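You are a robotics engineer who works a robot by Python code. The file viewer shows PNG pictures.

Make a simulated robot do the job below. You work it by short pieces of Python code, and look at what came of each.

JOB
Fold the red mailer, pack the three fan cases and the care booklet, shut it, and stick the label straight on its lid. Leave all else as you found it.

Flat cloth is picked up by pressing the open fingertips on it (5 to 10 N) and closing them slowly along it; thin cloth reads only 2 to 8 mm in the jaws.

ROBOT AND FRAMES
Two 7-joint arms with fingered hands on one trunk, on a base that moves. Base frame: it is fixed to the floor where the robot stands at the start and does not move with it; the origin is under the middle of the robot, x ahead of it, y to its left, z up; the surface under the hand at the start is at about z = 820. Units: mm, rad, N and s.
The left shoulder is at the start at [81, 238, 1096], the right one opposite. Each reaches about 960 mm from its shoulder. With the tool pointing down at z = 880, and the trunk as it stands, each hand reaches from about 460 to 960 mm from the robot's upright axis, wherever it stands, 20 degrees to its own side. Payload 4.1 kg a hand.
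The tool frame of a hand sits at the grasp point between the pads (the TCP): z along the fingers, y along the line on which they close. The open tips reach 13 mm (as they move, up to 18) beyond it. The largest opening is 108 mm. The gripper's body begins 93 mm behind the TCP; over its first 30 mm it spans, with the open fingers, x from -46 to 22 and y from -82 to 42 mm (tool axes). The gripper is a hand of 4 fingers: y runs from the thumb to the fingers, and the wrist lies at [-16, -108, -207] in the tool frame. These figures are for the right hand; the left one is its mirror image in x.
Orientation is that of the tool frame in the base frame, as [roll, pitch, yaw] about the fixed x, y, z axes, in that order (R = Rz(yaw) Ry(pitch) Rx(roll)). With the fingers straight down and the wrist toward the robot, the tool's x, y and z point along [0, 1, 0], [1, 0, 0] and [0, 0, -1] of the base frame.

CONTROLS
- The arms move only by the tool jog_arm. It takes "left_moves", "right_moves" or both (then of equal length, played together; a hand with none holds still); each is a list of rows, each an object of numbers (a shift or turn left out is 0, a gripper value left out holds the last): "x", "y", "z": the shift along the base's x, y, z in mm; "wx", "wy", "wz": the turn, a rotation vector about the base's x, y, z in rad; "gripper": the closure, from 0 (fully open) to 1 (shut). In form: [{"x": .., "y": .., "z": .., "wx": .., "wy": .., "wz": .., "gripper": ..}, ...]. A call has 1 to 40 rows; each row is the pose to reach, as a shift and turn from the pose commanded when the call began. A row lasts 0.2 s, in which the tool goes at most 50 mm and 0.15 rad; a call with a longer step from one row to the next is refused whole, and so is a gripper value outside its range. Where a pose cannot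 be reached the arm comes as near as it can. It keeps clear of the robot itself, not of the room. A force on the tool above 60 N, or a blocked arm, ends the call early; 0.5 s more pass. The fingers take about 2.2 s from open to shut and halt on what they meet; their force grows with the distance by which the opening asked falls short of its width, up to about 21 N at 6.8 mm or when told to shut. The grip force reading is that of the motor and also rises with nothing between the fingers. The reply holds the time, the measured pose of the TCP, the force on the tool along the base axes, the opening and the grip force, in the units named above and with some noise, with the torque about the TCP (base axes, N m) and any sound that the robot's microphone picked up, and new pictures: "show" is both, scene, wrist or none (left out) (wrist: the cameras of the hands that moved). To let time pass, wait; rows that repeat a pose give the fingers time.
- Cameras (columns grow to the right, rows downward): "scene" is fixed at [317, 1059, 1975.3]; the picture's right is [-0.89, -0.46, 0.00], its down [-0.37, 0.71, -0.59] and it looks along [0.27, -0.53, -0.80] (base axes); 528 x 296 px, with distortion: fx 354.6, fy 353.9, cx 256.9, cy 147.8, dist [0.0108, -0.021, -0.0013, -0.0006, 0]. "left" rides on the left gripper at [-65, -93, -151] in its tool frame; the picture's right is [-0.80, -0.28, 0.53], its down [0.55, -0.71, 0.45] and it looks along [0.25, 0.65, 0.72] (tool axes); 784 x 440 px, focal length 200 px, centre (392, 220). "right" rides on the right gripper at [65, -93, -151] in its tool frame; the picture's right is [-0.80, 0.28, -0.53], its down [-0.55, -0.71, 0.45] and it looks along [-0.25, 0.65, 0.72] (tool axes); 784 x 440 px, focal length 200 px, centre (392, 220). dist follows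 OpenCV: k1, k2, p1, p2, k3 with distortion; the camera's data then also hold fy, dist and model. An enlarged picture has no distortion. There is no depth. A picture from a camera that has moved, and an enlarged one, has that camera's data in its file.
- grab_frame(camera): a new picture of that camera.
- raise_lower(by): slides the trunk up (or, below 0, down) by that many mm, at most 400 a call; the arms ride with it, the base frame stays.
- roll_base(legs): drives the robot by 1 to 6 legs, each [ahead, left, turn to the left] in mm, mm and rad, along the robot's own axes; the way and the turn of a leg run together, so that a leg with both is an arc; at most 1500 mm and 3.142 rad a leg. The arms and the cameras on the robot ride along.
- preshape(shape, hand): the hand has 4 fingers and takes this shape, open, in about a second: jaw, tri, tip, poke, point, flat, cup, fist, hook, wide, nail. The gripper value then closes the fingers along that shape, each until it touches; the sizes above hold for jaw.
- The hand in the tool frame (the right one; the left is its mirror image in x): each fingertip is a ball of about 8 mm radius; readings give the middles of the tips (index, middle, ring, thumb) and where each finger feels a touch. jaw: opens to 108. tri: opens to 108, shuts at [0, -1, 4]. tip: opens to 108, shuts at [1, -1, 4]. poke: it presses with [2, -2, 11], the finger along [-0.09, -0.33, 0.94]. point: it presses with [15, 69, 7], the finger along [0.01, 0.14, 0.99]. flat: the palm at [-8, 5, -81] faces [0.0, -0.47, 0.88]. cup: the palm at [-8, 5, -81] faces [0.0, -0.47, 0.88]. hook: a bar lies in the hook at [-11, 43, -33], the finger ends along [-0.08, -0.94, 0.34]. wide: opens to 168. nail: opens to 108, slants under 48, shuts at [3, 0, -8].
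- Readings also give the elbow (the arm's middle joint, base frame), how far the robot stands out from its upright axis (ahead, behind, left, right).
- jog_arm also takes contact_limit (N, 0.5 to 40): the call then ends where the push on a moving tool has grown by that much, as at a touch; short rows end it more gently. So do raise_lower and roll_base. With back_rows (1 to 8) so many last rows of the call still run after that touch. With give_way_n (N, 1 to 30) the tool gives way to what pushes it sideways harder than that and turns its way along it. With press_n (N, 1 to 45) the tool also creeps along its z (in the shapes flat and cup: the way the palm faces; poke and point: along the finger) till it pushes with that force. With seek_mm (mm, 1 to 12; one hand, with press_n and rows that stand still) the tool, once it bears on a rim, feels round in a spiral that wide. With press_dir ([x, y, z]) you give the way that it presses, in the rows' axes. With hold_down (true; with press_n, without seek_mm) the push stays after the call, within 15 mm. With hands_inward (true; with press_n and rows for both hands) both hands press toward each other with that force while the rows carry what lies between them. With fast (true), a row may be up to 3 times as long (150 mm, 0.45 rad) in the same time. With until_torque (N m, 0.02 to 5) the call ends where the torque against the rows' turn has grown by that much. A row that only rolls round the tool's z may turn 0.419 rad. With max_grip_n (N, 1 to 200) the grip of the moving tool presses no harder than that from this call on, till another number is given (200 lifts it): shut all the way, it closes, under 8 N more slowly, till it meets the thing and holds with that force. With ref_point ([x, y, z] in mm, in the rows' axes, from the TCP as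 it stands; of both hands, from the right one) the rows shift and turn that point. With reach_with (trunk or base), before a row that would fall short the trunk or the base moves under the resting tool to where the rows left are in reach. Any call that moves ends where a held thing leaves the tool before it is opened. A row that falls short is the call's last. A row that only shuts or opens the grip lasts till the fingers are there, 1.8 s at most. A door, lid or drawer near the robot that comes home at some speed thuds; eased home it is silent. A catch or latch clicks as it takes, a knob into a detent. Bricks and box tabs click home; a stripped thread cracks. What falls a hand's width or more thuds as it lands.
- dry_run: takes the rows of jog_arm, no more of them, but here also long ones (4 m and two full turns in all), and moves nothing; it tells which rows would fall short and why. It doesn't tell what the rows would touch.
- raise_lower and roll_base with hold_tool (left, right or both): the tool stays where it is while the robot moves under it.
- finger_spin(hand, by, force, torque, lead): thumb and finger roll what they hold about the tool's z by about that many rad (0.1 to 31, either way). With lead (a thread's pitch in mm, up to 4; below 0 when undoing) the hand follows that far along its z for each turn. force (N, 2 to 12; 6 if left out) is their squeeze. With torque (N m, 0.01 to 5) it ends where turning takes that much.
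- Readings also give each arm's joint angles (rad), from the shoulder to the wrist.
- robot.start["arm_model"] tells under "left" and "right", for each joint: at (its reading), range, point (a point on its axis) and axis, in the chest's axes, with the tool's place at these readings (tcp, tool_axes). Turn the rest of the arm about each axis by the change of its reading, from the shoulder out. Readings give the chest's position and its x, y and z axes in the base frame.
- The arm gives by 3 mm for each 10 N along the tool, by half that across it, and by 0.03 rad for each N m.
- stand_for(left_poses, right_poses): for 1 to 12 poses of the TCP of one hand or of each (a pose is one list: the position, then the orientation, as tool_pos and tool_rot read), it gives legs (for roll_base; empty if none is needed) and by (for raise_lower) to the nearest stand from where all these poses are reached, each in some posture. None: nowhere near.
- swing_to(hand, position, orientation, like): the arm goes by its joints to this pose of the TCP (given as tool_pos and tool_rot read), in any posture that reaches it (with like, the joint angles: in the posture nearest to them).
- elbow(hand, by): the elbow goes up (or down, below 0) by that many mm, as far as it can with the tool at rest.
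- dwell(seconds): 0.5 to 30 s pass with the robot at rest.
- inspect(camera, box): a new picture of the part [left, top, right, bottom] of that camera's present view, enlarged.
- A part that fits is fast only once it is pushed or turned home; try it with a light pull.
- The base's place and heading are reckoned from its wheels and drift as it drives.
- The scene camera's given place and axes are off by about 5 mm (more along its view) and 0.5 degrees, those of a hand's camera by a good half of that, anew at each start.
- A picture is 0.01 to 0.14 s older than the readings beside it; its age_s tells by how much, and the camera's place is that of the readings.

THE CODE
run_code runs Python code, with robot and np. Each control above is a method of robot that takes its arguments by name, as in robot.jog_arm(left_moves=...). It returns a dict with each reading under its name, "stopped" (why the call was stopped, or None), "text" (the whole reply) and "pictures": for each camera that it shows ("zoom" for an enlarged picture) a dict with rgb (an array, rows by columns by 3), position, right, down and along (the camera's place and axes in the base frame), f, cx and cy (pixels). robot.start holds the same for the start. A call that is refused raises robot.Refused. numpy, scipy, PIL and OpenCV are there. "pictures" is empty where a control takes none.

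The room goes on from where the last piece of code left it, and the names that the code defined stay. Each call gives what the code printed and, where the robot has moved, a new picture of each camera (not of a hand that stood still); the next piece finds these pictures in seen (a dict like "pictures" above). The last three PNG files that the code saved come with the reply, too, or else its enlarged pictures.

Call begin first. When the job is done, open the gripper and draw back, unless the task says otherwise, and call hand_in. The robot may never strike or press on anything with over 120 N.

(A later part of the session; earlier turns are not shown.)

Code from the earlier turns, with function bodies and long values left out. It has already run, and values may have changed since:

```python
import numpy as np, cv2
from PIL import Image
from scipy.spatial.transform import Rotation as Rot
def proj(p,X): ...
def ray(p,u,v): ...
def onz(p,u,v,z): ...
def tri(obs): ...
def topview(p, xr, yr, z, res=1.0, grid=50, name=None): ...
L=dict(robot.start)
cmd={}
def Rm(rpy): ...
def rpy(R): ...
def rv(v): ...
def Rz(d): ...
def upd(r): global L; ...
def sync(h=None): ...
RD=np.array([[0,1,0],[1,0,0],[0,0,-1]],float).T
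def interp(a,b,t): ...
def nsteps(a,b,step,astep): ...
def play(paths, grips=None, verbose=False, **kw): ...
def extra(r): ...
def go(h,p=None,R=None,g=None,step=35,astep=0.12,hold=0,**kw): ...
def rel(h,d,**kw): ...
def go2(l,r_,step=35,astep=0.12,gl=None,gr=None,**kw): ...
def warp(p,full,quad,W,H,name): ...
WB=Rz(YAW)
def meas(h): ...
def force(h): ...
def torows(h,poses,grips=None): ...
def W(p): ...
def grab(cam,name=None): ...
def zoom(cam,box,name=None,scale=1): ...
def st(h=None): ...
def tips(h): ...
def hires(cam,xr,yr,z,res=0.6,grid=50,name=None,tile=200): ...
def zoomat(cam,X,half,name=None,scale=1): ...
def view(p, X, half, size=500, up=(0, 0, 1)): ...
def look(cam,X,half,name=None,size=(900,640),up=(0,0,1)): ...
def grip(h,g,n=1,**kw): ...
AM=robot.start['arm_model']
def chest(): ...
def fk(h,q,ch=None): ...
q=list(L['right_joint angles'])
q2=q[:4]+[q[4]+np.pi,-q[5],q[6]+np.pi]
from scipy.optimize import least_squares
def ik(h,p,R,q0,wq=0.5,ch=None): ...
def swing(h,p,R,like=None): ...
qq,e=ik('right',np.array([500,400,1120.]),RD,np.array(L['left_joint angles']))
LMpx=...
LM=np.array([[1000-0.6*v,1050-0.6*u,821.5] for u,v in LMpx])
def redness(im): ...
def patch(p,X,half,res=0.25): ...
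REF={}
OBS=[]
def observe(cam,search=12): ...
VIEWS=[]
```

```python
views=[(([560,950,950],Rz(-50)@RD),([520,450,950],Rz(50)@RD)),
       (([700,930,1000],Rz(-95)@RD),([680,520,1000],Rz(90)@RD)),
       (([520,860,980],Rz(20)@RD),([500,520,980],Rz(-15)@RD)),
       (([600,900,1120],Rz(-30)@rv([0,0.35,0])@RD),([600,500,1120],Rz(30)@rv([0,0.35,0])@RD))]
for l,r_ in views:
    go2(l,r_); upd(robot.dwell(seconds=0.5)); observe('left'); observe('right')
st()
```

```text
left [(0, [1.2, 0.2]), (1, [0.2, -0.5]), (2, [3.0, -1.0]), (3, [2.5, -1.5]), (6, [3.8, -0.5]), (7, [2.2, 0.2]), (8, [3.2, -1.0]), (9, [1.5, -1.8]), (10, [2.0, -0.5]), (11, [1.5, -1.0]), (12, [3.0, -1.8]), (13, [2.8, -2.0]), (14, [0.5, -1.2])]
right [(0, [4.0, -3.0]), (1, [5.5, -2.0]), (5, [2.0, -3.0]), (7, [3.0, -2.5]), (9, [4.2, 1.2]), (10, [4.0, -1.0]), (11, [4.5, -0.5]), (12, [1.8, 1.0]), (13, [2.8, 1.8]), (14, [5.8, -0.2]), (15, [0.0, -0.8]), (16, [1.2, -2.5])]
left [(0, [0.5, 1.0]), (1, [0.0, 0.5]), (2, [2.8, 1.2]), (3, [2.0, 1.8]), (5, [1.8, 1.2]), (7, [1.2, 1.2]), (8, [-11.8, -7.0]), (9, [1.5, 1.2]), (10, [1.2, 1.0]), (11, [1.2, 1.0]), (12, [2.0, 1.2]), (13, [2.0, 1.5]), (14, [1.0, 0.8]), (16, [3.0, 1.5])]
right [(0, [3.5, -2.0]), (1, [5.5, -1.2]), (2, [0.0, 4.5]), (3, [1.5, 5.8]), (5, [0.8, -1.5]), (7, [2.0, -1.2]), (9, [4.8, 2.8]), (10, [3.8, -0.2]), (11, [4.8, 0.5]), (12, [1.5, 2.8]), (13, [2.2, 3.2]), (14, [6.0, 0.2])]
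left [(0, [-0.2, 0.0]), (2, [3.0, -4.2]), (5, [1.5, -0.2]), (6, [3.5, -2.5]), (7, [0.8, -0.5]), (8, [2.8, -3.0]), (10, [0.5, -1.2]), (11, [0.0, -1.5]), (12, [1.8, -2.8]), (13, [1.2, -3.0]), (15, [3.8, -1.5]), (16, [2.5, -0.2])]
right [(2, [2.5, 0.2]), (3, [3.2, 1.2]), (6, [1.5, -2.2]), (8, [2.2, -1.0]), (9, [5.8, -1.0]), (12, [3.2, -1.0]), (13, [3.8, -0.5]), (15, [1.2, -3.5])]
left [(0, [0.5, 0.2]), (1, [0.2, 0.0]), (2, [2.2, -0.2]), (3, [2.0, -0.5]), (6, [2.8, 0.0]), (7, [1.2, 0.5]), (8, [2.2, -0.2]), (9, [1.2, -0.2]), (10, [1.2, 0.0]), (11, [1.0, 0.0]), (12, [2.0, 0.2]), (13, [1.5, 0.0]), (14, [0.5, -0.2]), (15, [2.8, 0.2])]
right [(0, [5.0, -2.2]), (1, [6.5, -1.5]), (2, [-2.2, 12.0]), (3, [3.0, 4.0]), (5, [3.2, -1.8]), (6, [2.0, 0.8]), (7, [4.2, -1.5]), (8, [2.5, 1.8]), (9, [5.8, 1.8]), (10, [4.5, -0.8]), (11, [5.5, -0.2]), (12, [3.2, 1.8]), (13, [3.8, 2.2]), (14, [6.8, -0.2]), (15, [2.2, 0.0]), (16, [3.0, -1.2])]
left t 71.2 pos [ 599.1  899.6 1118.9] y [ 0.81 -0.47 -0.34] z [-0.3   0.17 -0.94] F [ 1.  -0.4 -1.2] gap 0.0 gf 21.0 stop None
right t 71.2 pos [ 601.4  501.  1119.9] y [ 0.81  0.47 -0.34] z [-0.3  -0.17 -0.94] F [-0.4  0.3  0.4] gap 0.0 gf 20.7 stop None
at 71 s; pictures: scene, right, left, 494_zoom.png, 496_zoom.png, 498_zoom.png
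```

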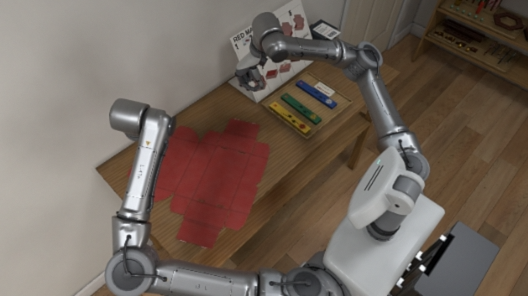

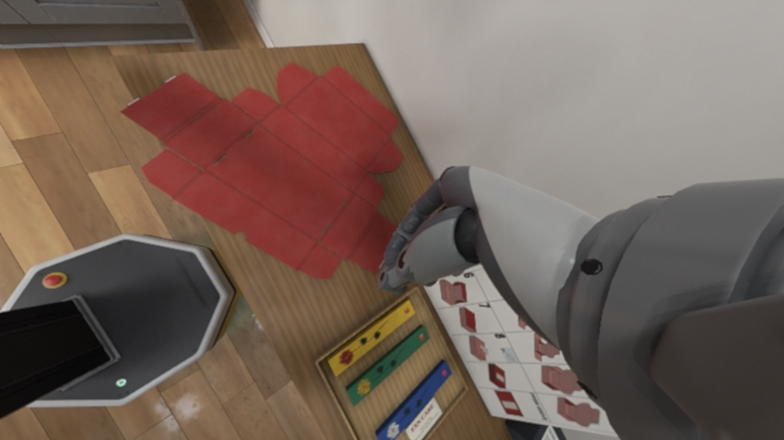

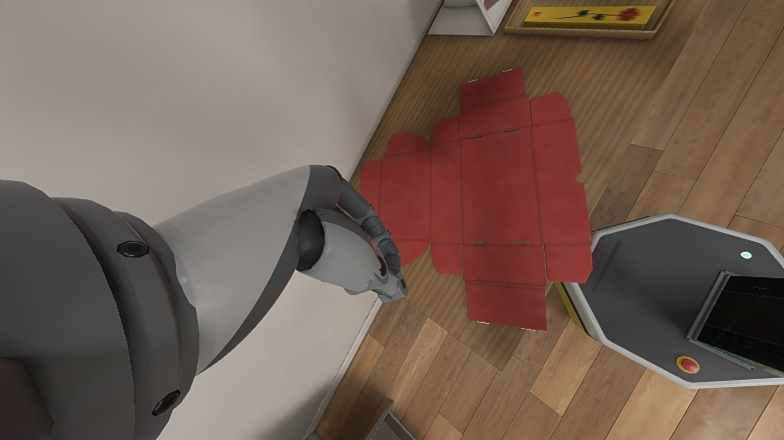

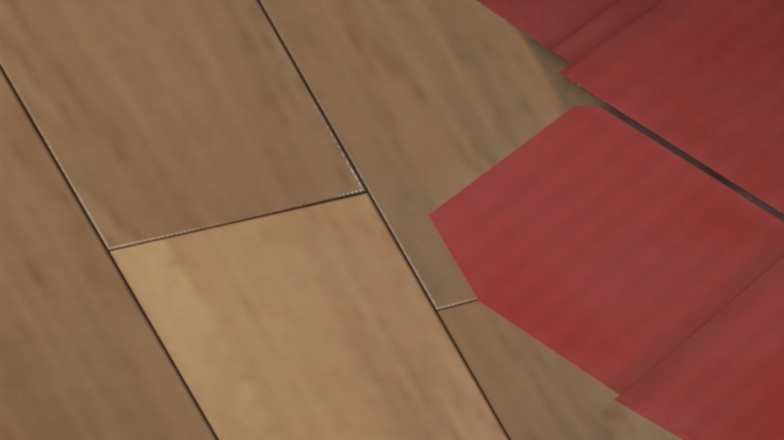

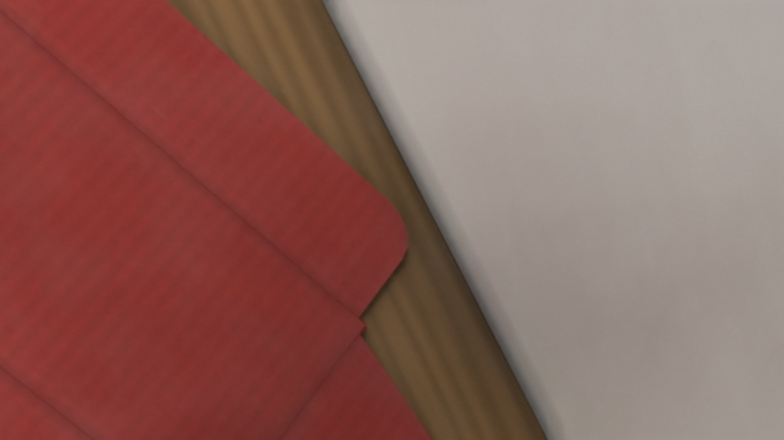

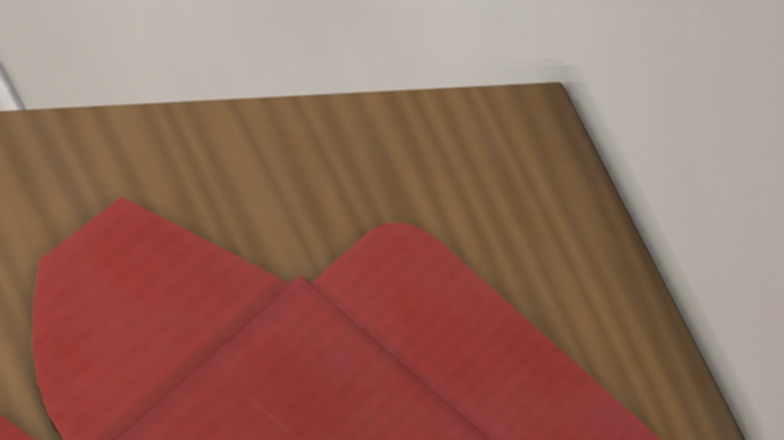

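```python
go2(([520,1000,950],RD),([520,420,950],RD))
upd(robot.preshape(shape='poke',hand='right')); upd(robot.preshape(shape='poke',hand='left'))
def touch(h,d,lim=3,step=2.5,**kw):
    r=rel(h,d,step=step,contact_limit=lim,**kw); return r
for h,xy in(('right',(520,420)),('left',(600,995))):
    go(h,[*xy,845]); r=touch(h,[0,0,-25]); st(h); print(tips(h)[0],L[h+'_fingertips'][0]); 
    r=upd(robot.dwell(seconds=0.5)); st(h); print(tips(h)[0],extra(r))
    rel(h,[0,0,60])
```

```text
>> right joints allow a turn about the tool's z of: [1.396, -4.363] | stopped in row 8 (right hand): the force on the tool changed by as much as was asked; the commanded pose now lies on the row's line, as far along as the tool got
right t 80.3 pos [521.4 421.1 833. ] y [1. 0. 0.] z [ 0. -0. -1.] F [-0.5 -0.1  0.1] gap 0.0 gf 0.1 stop stopped in row 8 (right hand): the force on the tool changed by as much as was asked; the commanded pose now lies on the row's line, as far along as the tool got
[522.84 423.7  830.8 ] [2.6, 1.4, 2.2]
right t 80.8 pos [521.4 421.  832.8] y [1. 0. 0.] z [ 0. -0. -1.] F [-1.3 -0.2  0. ] gap 0.0 gf 0.0 stop None
[521.87 424.97 829.8 ] left_mean force: [-0.01, 0.11, 0.02] | right_mean force: [0.01, -0.23, 0.69]
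   >> left joints allow a turn about the tool's z of: [3.84, -1.92] | stopped in row 8 (left hand): the force on the tool changed by as much as was asked; the commanded pose now lies on the row's line, as far along as the tool got
left t 85.6 pos [600.9 994.2 831.1] y [ 1. -0.  0.] z [ 0.  0. -1.] F [-0.  -0.3 -0.7] gap 0.0 gf 0.1 stop stopped in row 8 (left hand): the force on the tool changed by as much as was asked; the commanded pose now lies on the row's line, as far along as the tool got
[600.09 991.8  828.19] [-2.4, -0.8, 2.9]
left t 86.1 pos [601.  994.2 831.2] y [ 1. -0.  0.] z [ 0.  0. -1.] F [-0.5  0.   0.5] gap 0.0 gf 0.0 stop None
[600.19 991.83 828.29] left_mean force: [0.13, 0.37, 0.35] | right_mean force: [0.14, 0.15, -0.01]
at 87 s; pictures: scene, right, left
```

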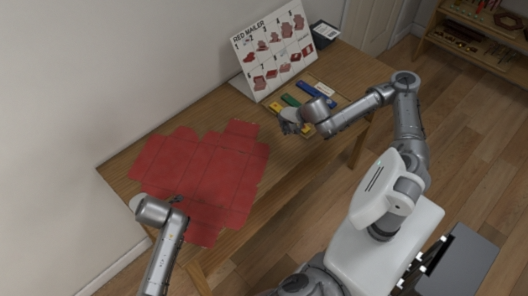

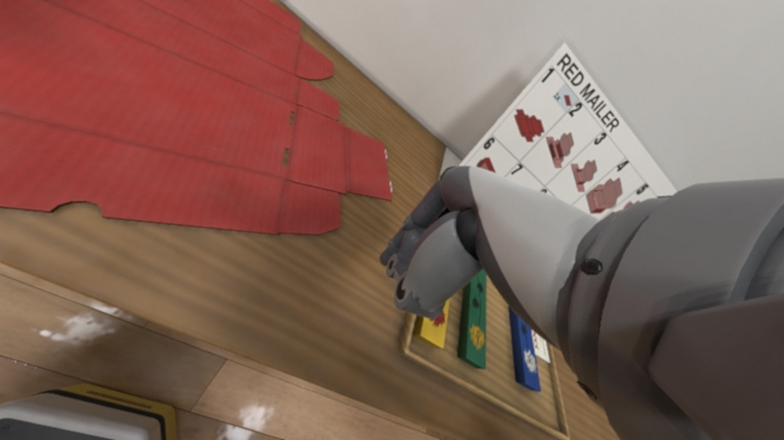

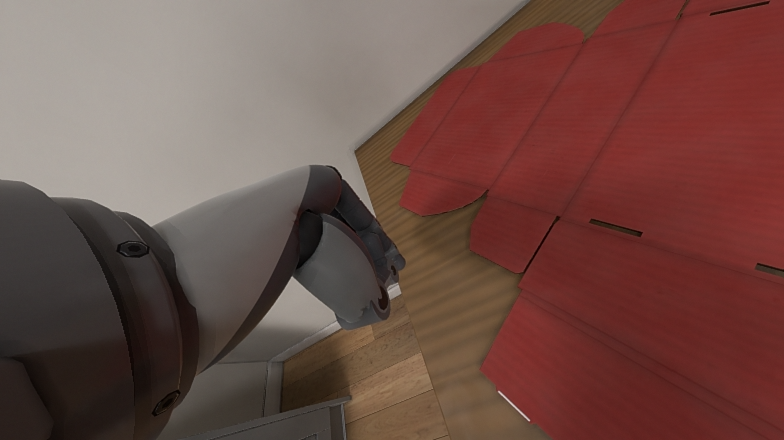

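```python
cams=['left','right','scene']; nv=len(VIEWS)
def res(x):
    C={c:x[6*k:6*k+6] for k,c in enumerate(cams)}; P=x[18:18+2*len(LM)].reshape(-1,2); z=x[18+2*len(LM)]; V=x[19+2*len(LM):].reshape(nv,6)
    out=[]
    for o in OBS:
        c=C[o['cam']]+V[o['view']]; A=rv(c[3:]/1000)@o['A']; pos=o['pos']+o['A'].T@c[:3]
        d=A@(np.r_[P[o['i']],z]-pos); out+=list((d[:2]-o['dc'][:2]*d[2])/0.4)
    for c in cams: out+=list(C[c][:3]/(6 if c=='scene' else 3))+list(C[c][3:]/(9 if c=='scene' else 5))
    out+=list((V[:,:3]/0.5).ravel())+list((V[:,3:]/1.5).ravel())+[(z-821.7)/1.0]+list(((P-LM[:,:2])/30).ravel())
    return np.array(out)
x0=np.r_[np.zeros(18),LM[:,:2].ravel(),821.5,np.zeros(nv*6)]
s=least_squares(res,x0,loss='soft_l1'); x=s.x
rr=res(x)[:2*len(OBS)].reshape(-1,2)*0.4; keep=np.linalg.norm(rr,axis=1)<2; OBS=[o for o,k in zip(OBS,keep) if k]
s=least_squares(res,x,loss='soft_l1'); x=s.x; rr=res(x)[:2*len(OBS)].reshape(-1,2)*0.4
print('rms',rr.std(0),(~keep).sum()); print(x[:18].reshape(3,6)); print('z',x[18+2*len(LM)]); print(x[19+2*len(LM):].reshape(nv,6))
CC={c:x[6*k:6*k+6].copy() for k,c in enumerate(cams)}; LMc=x[18:18+2*len(LM)].reshape(-1,2); print(LMc-LM[:,:2])
def W(p,cam):
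    q=dict(p); A=np.array([WB.T@np.asarray(p[k],float) for k in('right','down','along')]); c=CC[cam]
    q['position']=WB.T@np.asarray(p['position'],float)+A.T@c[:3]; A=rv(c[3:]/1000)@A
    q['right'],q['down'],q['along']=A; return q
def grab(cam,name=None):
    p=W(robot.grab_frame(camera=cam)['pictures'][cam],cam)
    if name: Image.fromarray(p['rgb']).save(name)
    return p
def zoom(cam,box,name=None,scale=1):
    r=robot.inspect(camera=cam,box=[int(b) for b in box]); p=W(r['pictures']['zoom'],cam)
    if name:
        im=Image.fromarray(p['rgb'])
        if scale!=1: im=im.resize((int(im.width*scale),int(im.height*scale)),Image.LANCZOS)
        im.save(name)
    return p
```

```text
rms [0.14 0.14] 2
[[ 1.24  0.36  3.46 -2.68  1.04 -0.54]
 [ 0.39  0.35 -4.91  2.08  1.1   1.1 ]
 [ 2.62 -1.18  1.23  9.17 10.01  3.95]]
z 821.6653135211717
[[ 0.11 -0.37 -0.65 -0.12 -0.07  1.51]
 [-0.14 -0.12 -0.38  0.34  0.68  0.7 ]
 [ 0.02 -0.01  0.01  0.18  0.19  0.1 ]
 [ 0.25  0.36  0.08 -0.24  0.04 -0.6 ]
 [-0.16  0.03  0.46 -0.7  -0.65  0.22]
 [-0.36 -0.11  0.1  -0.68  0.34 -0.03]
 [ 0.25 -0.11 -0.72 -0.33  0.12 -0.92]
 [-0.04 -0.03  0.88  0.81  0.36 -0.06]
 [ 0.07  0.17 -0.05 -0.07  0.23 -0.33]
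 [ 0.04  0.16 -0.17  0.06 -0.6  -0.49]
 [-0.    0.05  0.51  1.05 -0.28  0.36]]
[[ 1.94 -1.33]
 [ 2.63 -0.84]
 [ 1.18  0.79]
 [ 1.26  1.38]
 [ 0.    0.  ]
 [ 1.19 -1.33]
 [ 1.06 -0.16]
 [ 1.66 -0.93]
 [ 1.18  0.38]
 [ 2.25  0.9 ]
 [ 1.97 -0.46]
 [ 2.25 -0.14]
 [ 1.39  0.55]
 [ 1.57  0.84]
 [ 2.79 -0.12]
 [ 1.08 -0.51]
 [ 1.25 -1.1 ]]
at 87 s; pictures: none, as the robot has not moved
```

```python
Bc=LMc[10:14].mean(0); d=(LMc[0]+LMc[1]+LMc[10]+LMc[11])-(LMc[2]+LMc[3]+LMc[12]+LMc[13]); Byaw=np.degrees(np.arctan2(d[1],d[0]))-90
print(Bc,Byaw,(LMc[[0,1,2,3]].mean(0)))
def toB(p,c,yaw):
    q=dict(p); R=Rz(yaw); q['position']=R.T@(p['position']-np.r_[c,0])
    for k in('right','down','along'): q[k]=R.T@p[k]
    return q
print((LMc-Bc)@Rz(Byaw)[:2,:2])
go2(([640,900,1020],Rz(-60)@rv([0,0.3,0])@RD),([500,420,1000],RD))
ps=[toB(zoomat('left',np.r_[Bc+Rz(Byaw)[:2,:2]@np.array(c),821.7],hf),Bc,Byaw) for c,hf in(((-30,190),150),((210,120),170))]
topview(ps[0],(-160,100),(80,310),821.7,0.25,10,'a.png')
topview(ps[1],(60,360),(0,230),821.7,0.28,10,'b.png')
```

```text
[583.45 702.5 ] 28.309340136123566 [582.65 702.45]
[[  65.15  279.74]
 [ -66.89  279.86]
 [  65.56 -279.64]
 [ -66.69 -278.61]
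 [-128.66 -193.64]
 [ 253.96  181.44]
 [ 254.87 -180.97]
 [ 125.79  193.  ]
 [ 126.29 -192.2 ]
 [-139.72   -1.29]
 [  38.22  122.13]
 [ -37.91  121.92]
 [  37.7  -121.79]
 [ -38.   -122.26]
 [-127.87  192.9 ]
 [ 344.67 -101.61]
 [ 344.16  105.85]]
at 90 s; pictures: scene, right, left, a.png, b.png
```

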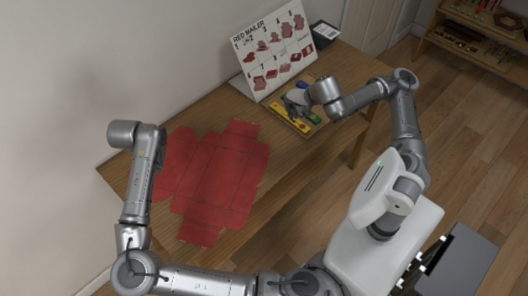

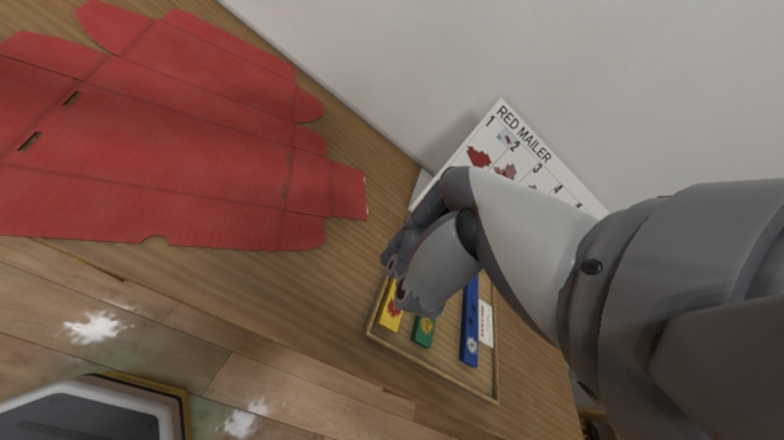

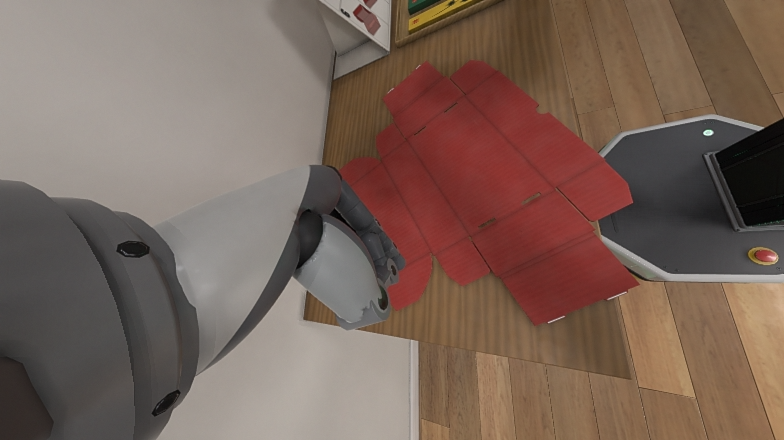

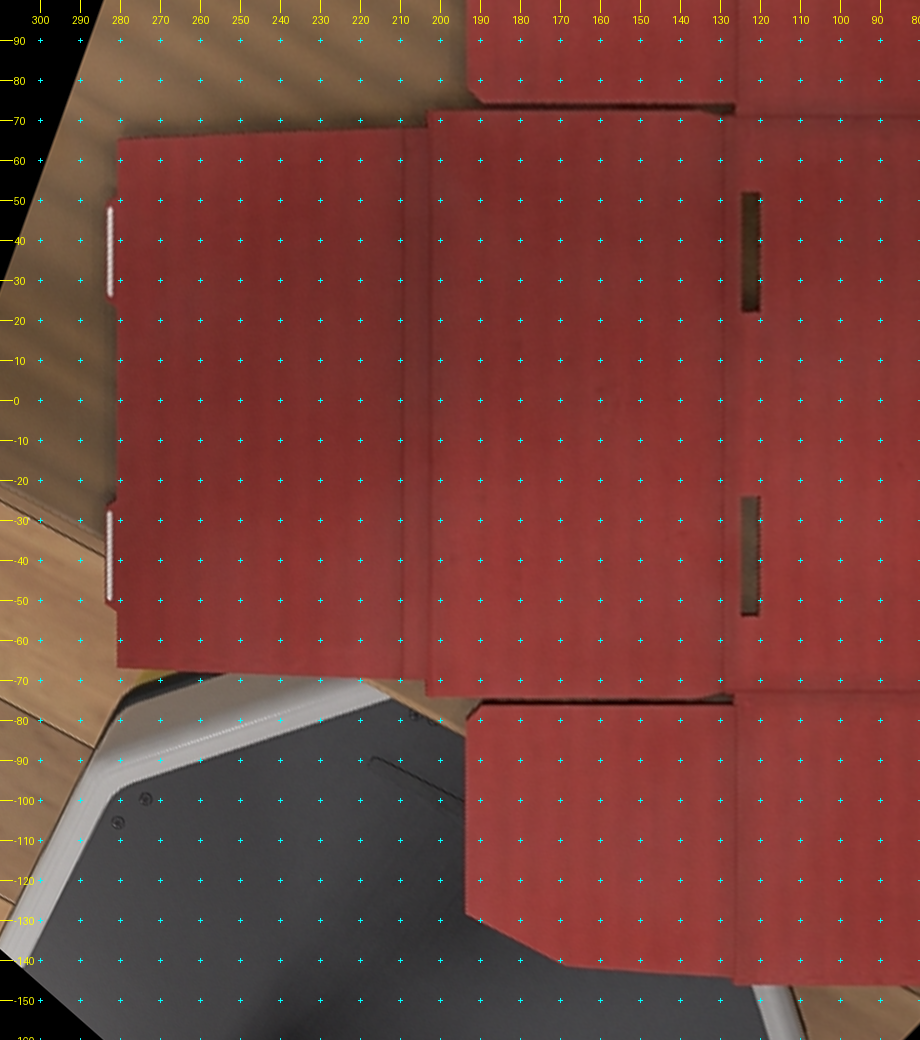

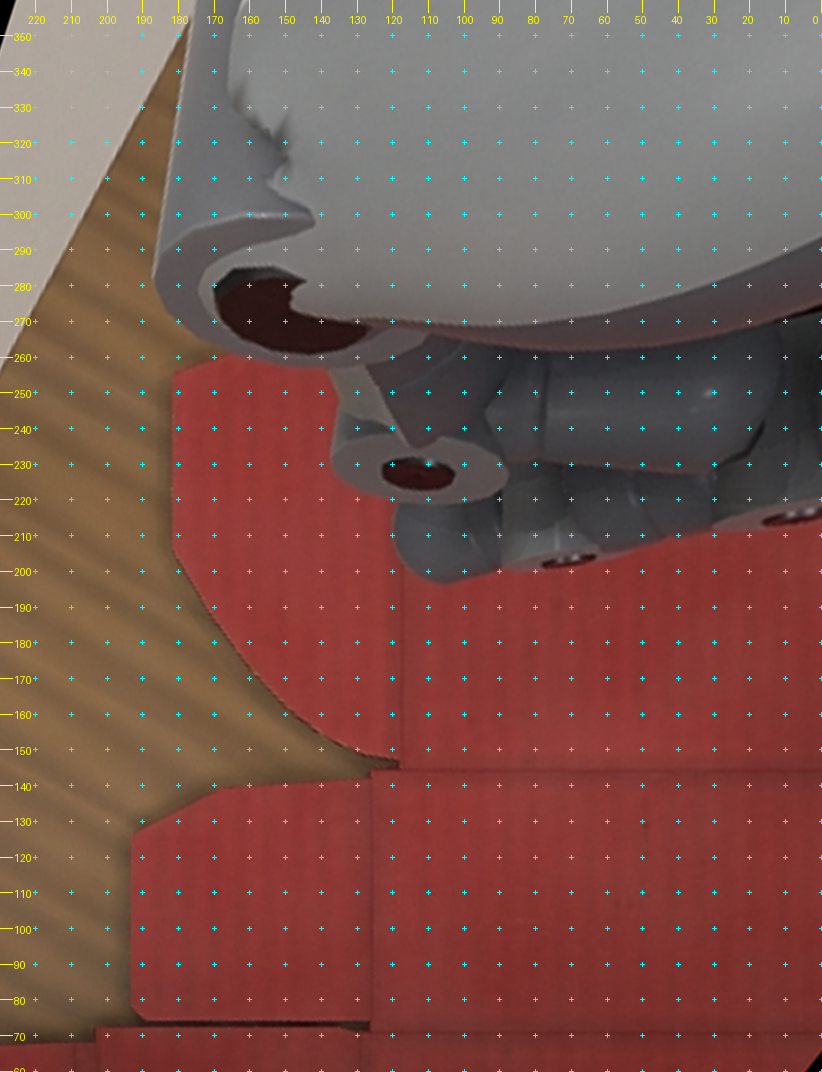

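```python
def B2W(b,c=None,yaw=None):
    c=Bc if c is None else c; yaw=Byaw if yaw is None else yaw
    b=np.asarray(b,float); return Rz(yaw)@b+np.r_[c,821.6]
TIP={'poke':np.array([1.4,6.1,5.1]),'point':np.array([14.5,65.1,2.4])}
def mir(h,v): v=np.array(v,float); return v*[-1,1,1] if h=='left' else v
def tcp_for(h,tip,R,off): return np.asarray(tip,float)-R@mir(h,off)
def mforce(t=0.5):
    r=upd(robot.dwell(seconds=t)); return {h:WB.T@np.array(r[h+'_mean force']) for h in('left','right')}
Rl=Rz(-20)@RD; Rr=Rz(45)@RD
a=tcp_for('left',B2W([0,105,8]),Rl,TIP['poke']); b=tcp_for('right',B2W([0,-105,8]),Rr,TIP['poke'])
go2((a+[0,0,60],Rl),(b+[0,0,60],Rr))
go2((a+[0,0,6],Rl),(b+[0,0,6],Rr),step=15)
for dz in (2,0,-2,-4):
    go2((a+[0,0,dz],Rl),(b+[0,0,dz],Rr),step=3); f=mforce(); print(dz,f,meas('left')[0]-a,meas('right')[0]-b,L['left_fingertips'][0],L['right_fingertips'][0])
print(L['text'])
```

```text
2 {'left': array([-0.18, -0.29,  0.21]), 'right': array([ 1.36, -0.62,  6.55])} [-0.51 -0.57  5.5 ] [ 2.19  0.58 -0.5 ] [-2.4, -0.8, 2.9] [2.9, -0.4, 3.3]
0 {'left': array([-0.07,  0.19, -0.48]), 'right': array([ 1.85, -1.29,  7.61])} [-0.89 -1.01  3.  ] [1.38 1.16 0.7 ] [-2.4, -0.8, 2.9] [2.1, 0.1, 2.6]
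-2 {'left': array([-0.41, -0.26,  0.06]), 'right': array([ 1.66, -1.7 , 11.49])} [-2.58 -1.33  0.4 ] [1.73 1.37 0.6 ] [-2.4, -0.8, 2.9] [2.1, 0.1, 2.6]
-4 {'left': array([0.8 , 0.84, 4.43]), 'right': array([ 2.59, -1.56, 16.3 ])} [-2.17  0.37  0.1 ] [ 1.82  1.09 -0.1 ] [-2.5, -0.2, 3.0] [3.2, -0.2, 2.7]
clock: 99.0
left_tool_pos: [741.0, 604.8, 834.8]
left_tool_rot: [-3.139, 0.003, 0.916]
left_wrist_force: [0.9, 1.9, 5.4]
left_mean force: [1.01, 0.56, 4.43]
left_torque: [0.02, 0.0, 0.02]
left_finger_gap: 0.0
left_finger_force: 0.0
left_shape: poke
left_fingertips: [[-2.5, -0.2, 3.0], [9.8, -4.4, -51.2], [27.2, -8.1, -59.3], [-5.7, -3.7, -44.0]]
left_touch: [[-6.5, 3.3, 12.3], -, -, -]
left_joint angles: [0.909, 0.981, -1.037, 2.339, 0.703, -1.363, 1.122]
left_elbow: [632.9, 1018.4, 986.4]
right_tool_pos: [784.0, 389.2, 834.6]
right_tool_rot: [3.13, 0.0, 2.052]
right_wrist_force: [2.2, -2.9, 15.0]
right_mean force: [2.01, -2.26, 16.3]
right_torque: [0.11, -0.01, 0.01]
right_finger_gap: 0.0
right_finger_force: 0.0
right_shape: poke
right_fingertips: [[3.2, -0.2, 2.7], [-10.9, -3.8, -50.3], [-26.7, -7.3, -59.5], [6.6, -2.3, -43.9]]
right_touch: [[4.7, 3.6, 12.0], -, -, -]
right_joint angles: [0.99, 0.742, -0.922, 1.916, 0.958, -1.19, 0.501]
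right_elbow: [430.2, 115.2, 964.9]
trunk travel left (down, up): [-593.0, 347.0]
robot x, y, heading: [163.5, 636.3, -0.28]
stands out: [721.0, 289.0, 573.0, 499.0]
chest position: [168.0, 632.7, 1085.0]
chest axes: [[0.9615, -0.2749, -0.0024], [0.2749, 0.9615, -0.0004], [0.0024, -0.0003, 1.0]]
at 99 s; pictures: scene, right, left
```

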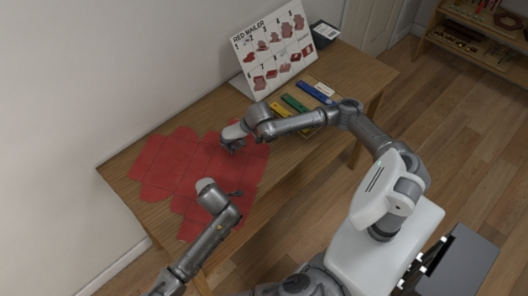

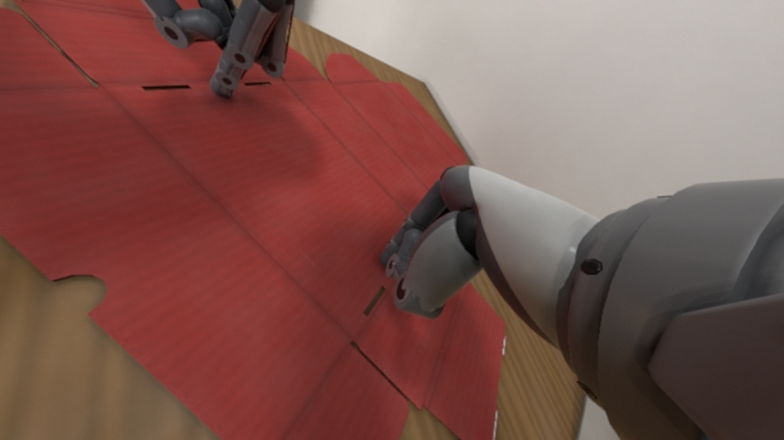

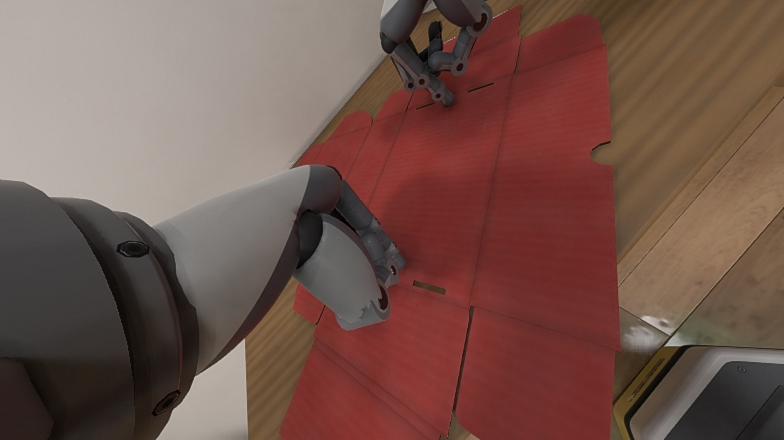

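```python
def slide(hands,c0,yaw0,c1,yaw1,N=7,step=8,turn=1.0):
    c0=np.r_[c0,0]; c1=np.r_[c1,0]
    n=int(max(np.linalg.norm(c1-c0)/step,abs(yaw1-yaw0)/3,2))+1; paths={}
    for h in hands:
        p,R=cmd[h]; tp=np.array(L[h+'_fingertips'][0]); t0=p+R@tp; P=[]
        for i in range(1,n+1):
            t=i/n; Q=Rz((yaw1-yaw0)*t); Rn=Rz((yaw1-yaw0)*t*turn)@R
            P.append((c0+(c1-c0)*t+Q@(t0-c0)-Rn@tp,Rn))
        paths[h]=P
    return play(paths,press_n=N,press_dir=[0,0,-1],verbose=True)
go2((a+[0,0,-4.5],Rl),(b+[0,0,1],Rr),step=3)
r=slide(['left','right'],Bc,Byaw,[505,705],0,turn=0.5); st()
go2((cmd['left'][0]+[0,0,60],None),(cmd['right'][0]+[0,0,60],None))
```

```text
>> left_touch: [[-6.4, -1.5, 9.3], -, -, -] | right_touch: [[4.6, 5.7, 11.7], -, -, -] | left joints allow a turn about the tool's z of: [4.014, -1.92] | right joints allow a turn about the tool's z of: [1.571, -4.189]
left t 102.4 pos [498.2 816.  834.5] y [ 0.83 -0.56 -0.  ] z [-0. -0. -1.] F [-1.3  0.2  4.9] gap 0.0 gf 0.2 stop None
right t 102.4 pos [501.2 597.  834.1] y [0.86 0.51 0.01] z [ 0.01  0.   -1.  ] F [ 3.1 -2.1  9.8] gap 0.0 gf 0.1 stop None
at 103 s; pictures: scene, right, left
```

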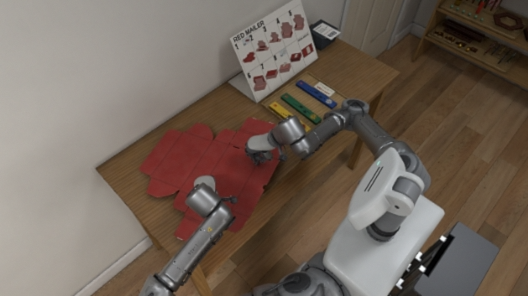

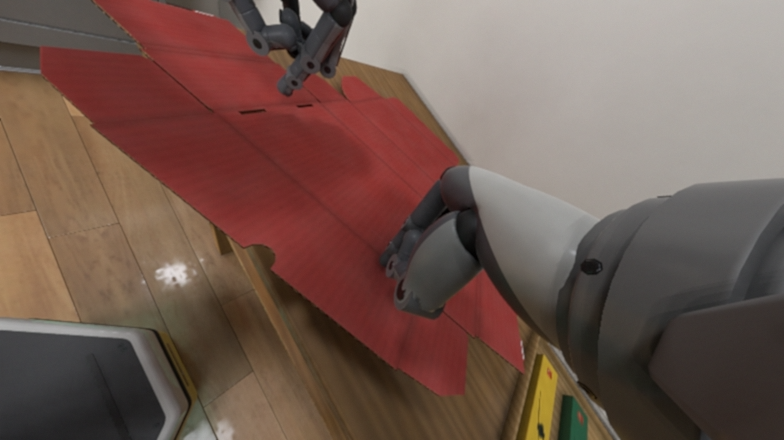

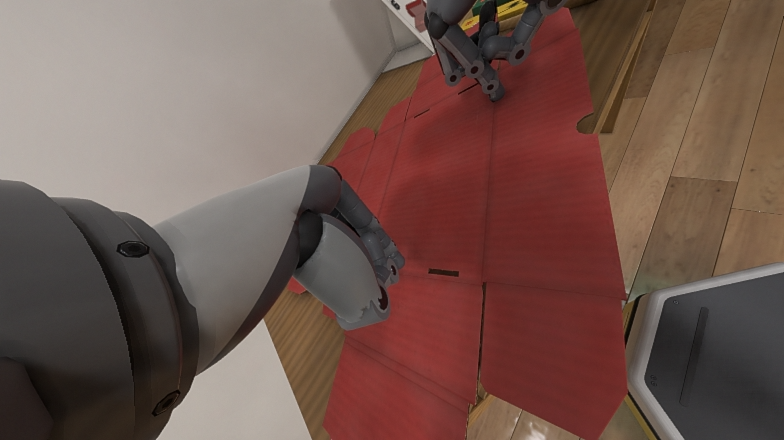

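```python
VL=([560,900,1000],Rz(-35)@RD); VR=([540,500,1000],Rz(35)@RD)
go2(VL,VR); sync()
topview(grab('left'),(300,960),(330,1050),822,0.7,50,'a.png')
topview(grab('right'),(300,960),(330,1050),822,0.7,50,'b.png')
```

```text
!! right off by 8.4
   >> left joints allow a turn about the tool's z of: [3.316, -2.443] | right joints allow a turn about the tool's z of: [2.967, -3.665]
at 106 s; pictures: scene, right, left, a.png, b.png
```

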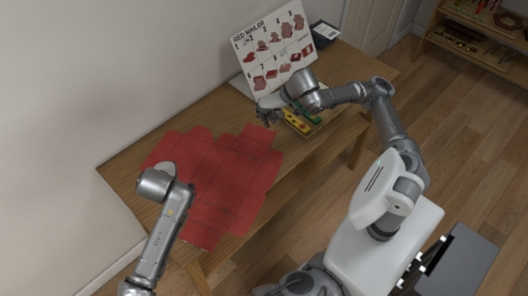

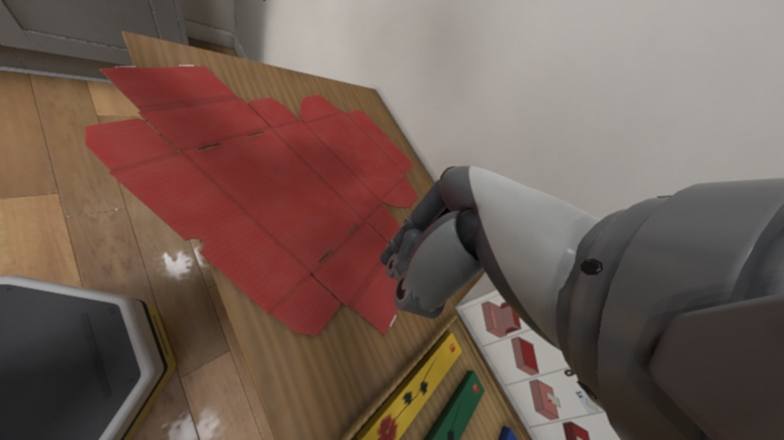

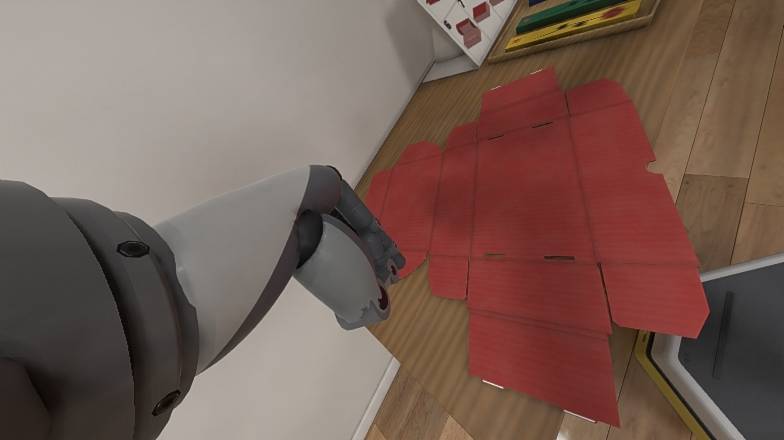

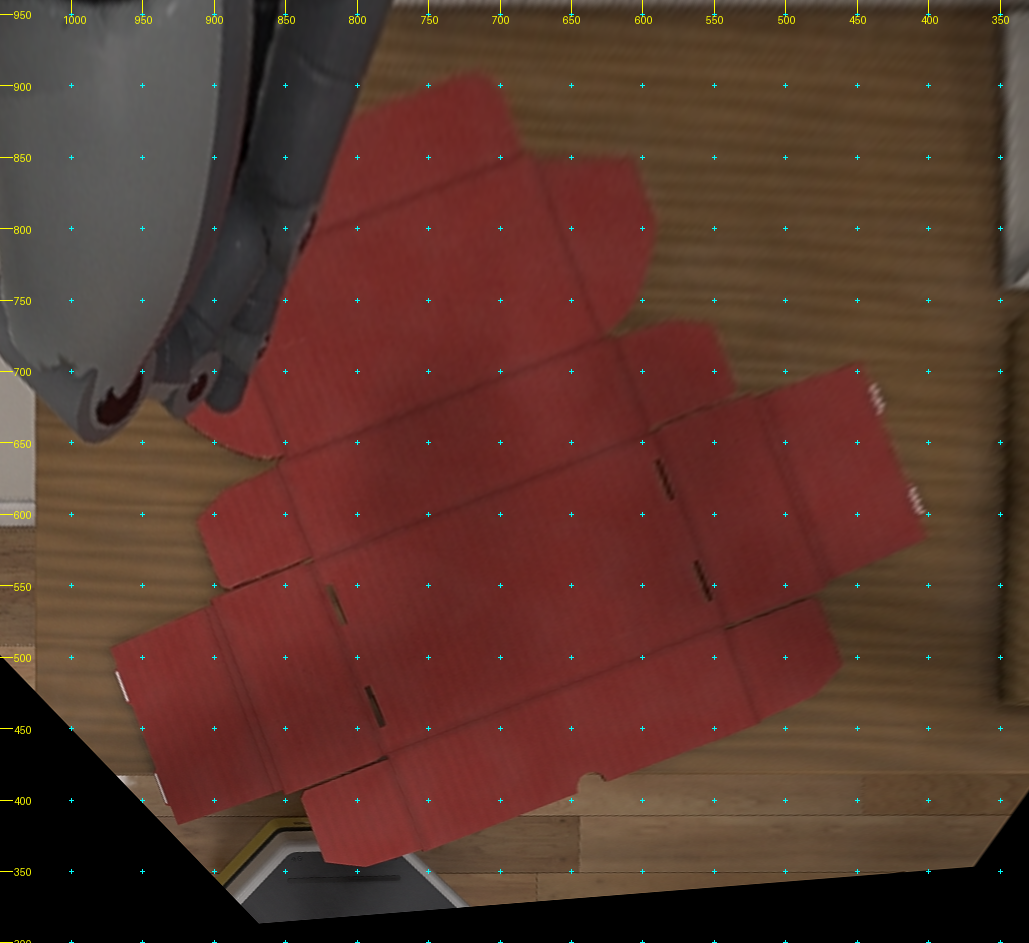

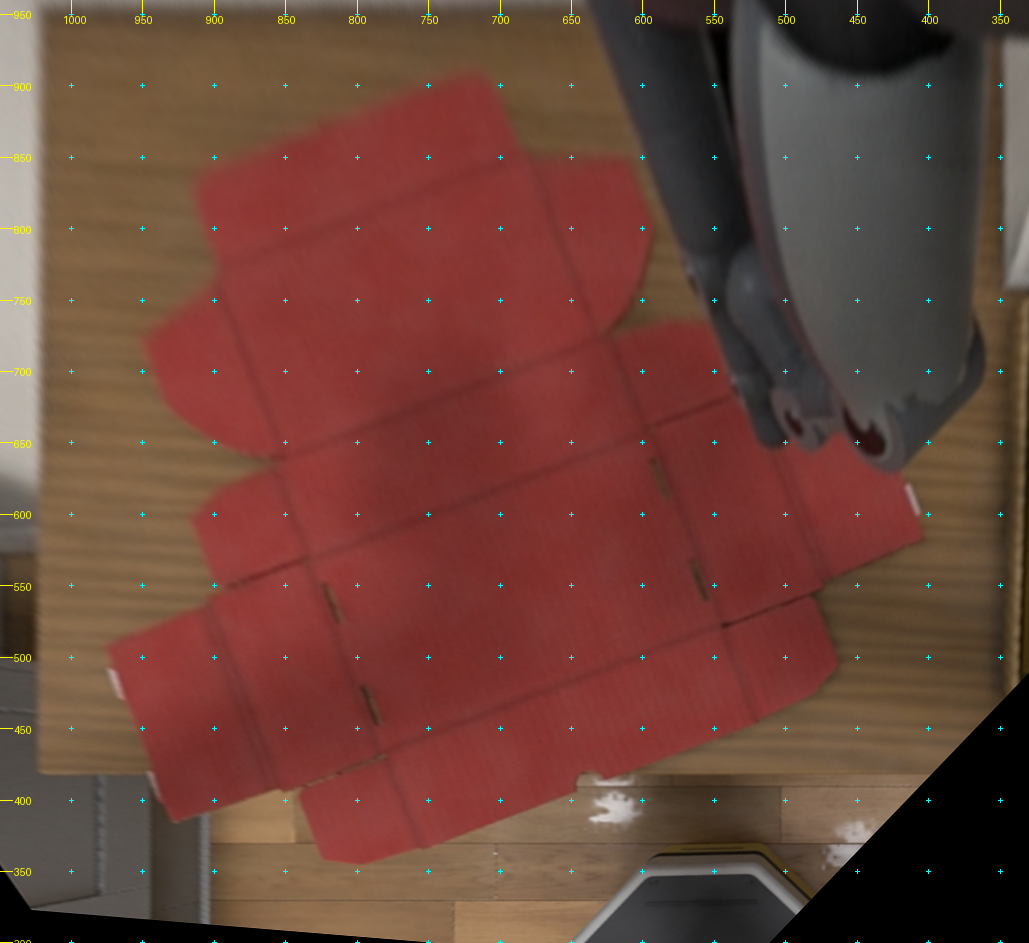

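```python
def fsync():
    for h in('left','right'):
        if np.linalg.norm(force(h))<2.5: sync(h)
def syncF(h):
    p,R=meas(h); F=force(h); Fz=(F@R[:,2])*R[:,2]
    cmd[h]=(p-0.3*Fz-0.15*(F-Fz),R)
def settle(h,p=None,R=None):
    tgt=(cmd[h][0] if p is None else np.array(p,float),cmd[h][1] if R is None else R)
    upd(robot.dwell(seconds=0.5)); sync(h)
    if np.linalg.norm(meas(h)[0]-tgt[0])>1.2: go(h,*tgt,step=10)
    else: cmd[h]=tgt
upd(robot.preshape(shape='jaw',hand='right')); print(L['right_fingertips'])
Bc=np.array([545,686.]); Byaw=21
R=Rz(60)@rv([0,-0.02,0])@RD
go('right',B2W([0,0,60]),R); go('right',B2W([0,0,20]),R,step=12); settle('right')
r=touch('right',[0,0,-12],lim=3); st('right')
r=play({'right':[cmd['right']]*4},press_n=10,press_dir=[0,0,-1],verbose=True); st('right')
```

```text
[[6.7, 58.3, 5.3], [-9.9, 52.2, 4.6], [-28.7, 54.7, 2.5], [-6.6, -56.7, 3.7]]
   >> right_touch: [-, [-14.5, 63.6, 13.3], -, [-7.1, -60.7, 9.9]] | right joints allow a turn about the tool's z of: [1.222, -3.491] | stopped in row 5 (right hand): the force on the tool changed by as much as was asked; the commanded pose now lies on the row's line, as far along as the tool got
right t 112.7 pos [545.3 686.8 833.6] y [0.5  0.87 0.03] z [ 0.01  0.02 -1.  ] F [1.  0.1 1.2] gap 103.4 gf 0.0 stop stopped in row 5 (right hand): the force on the tool changed by as much as was asked; the commanded pose now lies on the row's line, as far along as the tool got
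   >> left_mean force: [-0.15, -0.15, -0.25] | right_mean force: [-0.91, -0.7, 8.0] | right_touch: [-, [-11.3, 64.6, 11.9], -, [-4.6, -67.2, 8.4]] | right joints allow a turn about the tool's z of: [1.222, -3.491]
right t 114.0 pos [545.1 688.3 833.5] y [0.49 0.87 0.03] z [ 0.02  0.02 -1.  ] F [-1.4 -1.6 10.9] gap 101.1 gf 0.0 stop None
at 114 s; pictures: scene, right
```

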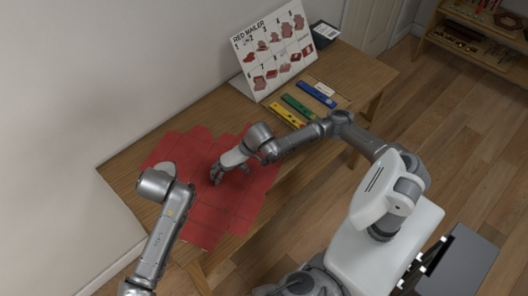

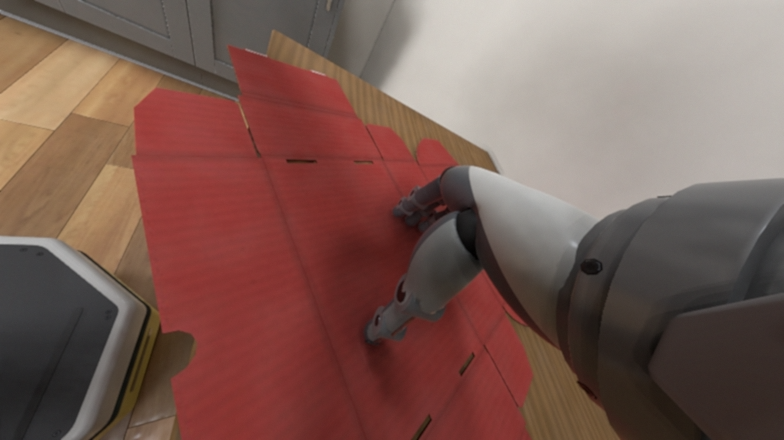

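```python
syncF('right')
r=slide(['right'],Bc,Byaw,[505,705],0,N=10,step=5); st('right')
topview(grab('left'),(300,960),(330,1050),822,0.7,50,'a.png')
```

```text
>> right_touch: [-, [-10.3, 67.0, 13.7], -, [-4.4, -63.5, 9.6]] | right joints allow a turn about the tool's z of: [0.698, -4.014]
right t 116.5 pos [507.6 704.2 833.8] y [0.77 0.63 0.02] z [ 0.02  0.01 -1.  ] F [ 3.9 -1.5 10.6] gap 102.1 gf 0.0 stop None
at 116 s; pictures: scene, right, a.png
```

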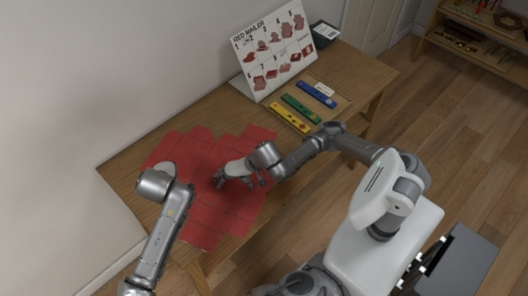

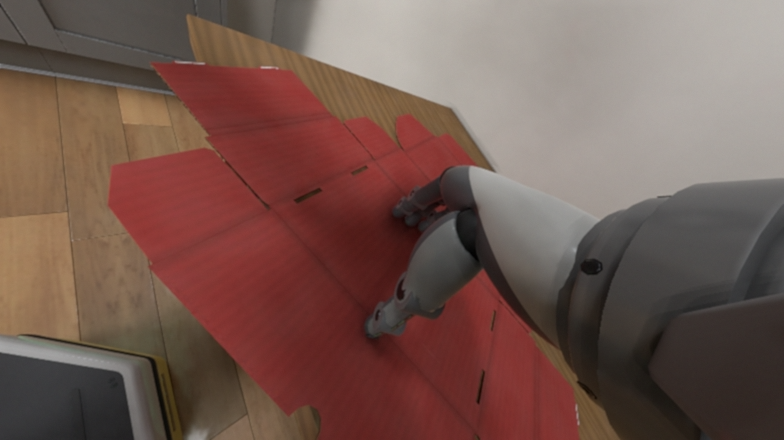

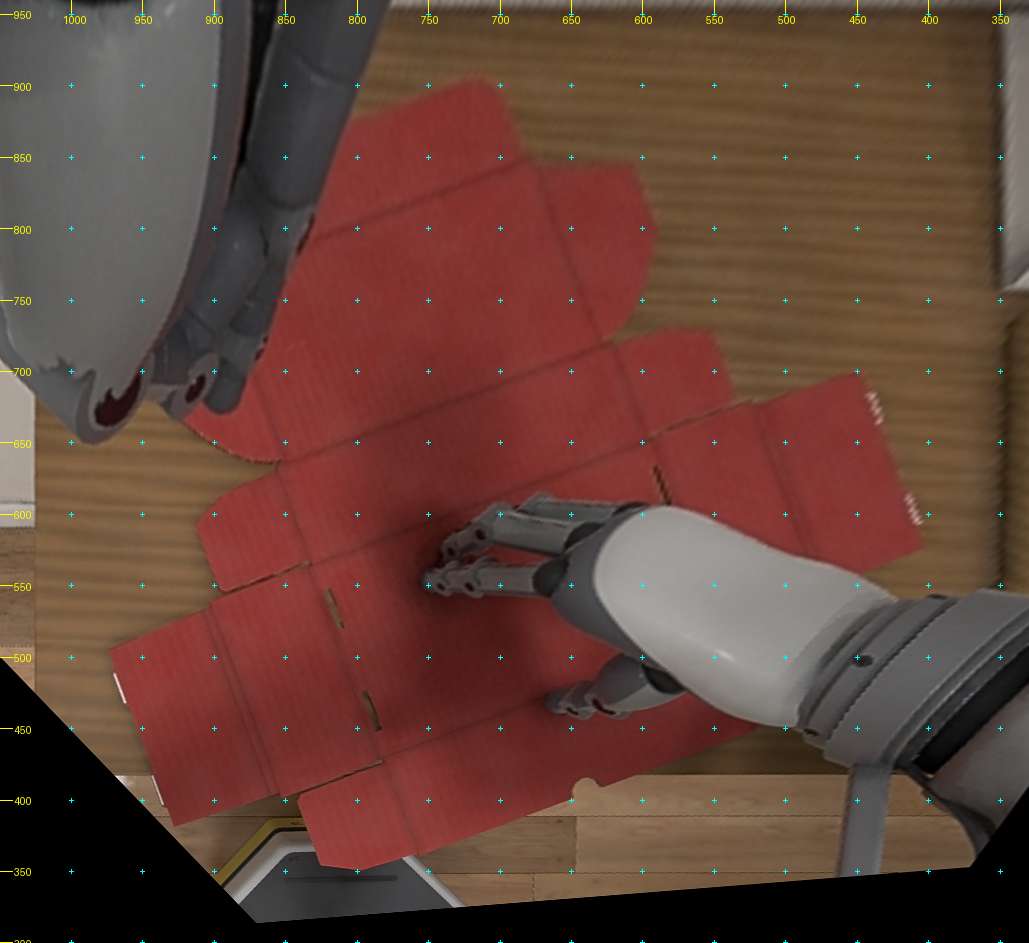

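```python
syncF('right'); rel('right',[0,0,60]); sync('right')
upd(robot.preshape(shape='wide',hand='right')); print(L['right_fingertips'])
Bc=np.array([542,687.]); Byaw=20.5
R=Rz(85)@RD
go('right',B2W([0,0,50]),R); print(L['right_fingertips']); sync('right')
look('left',B2W([0,0,60]),110,'a.png')
```

```text
[[9.7, 90.4, -18.2], [-10.0, 89.7, -16.9], [-27.2, 90.9, -20.8], [-10.3, -88.5, -15.3]]
[[9.6, 91.7, -20.1], [-10.0, 92.0, -19.0], [-26.9, 91.7, -22.9], [-10.4, -90.5, -16.1]]
at 120 s; pictures: scene, right, a.png
```

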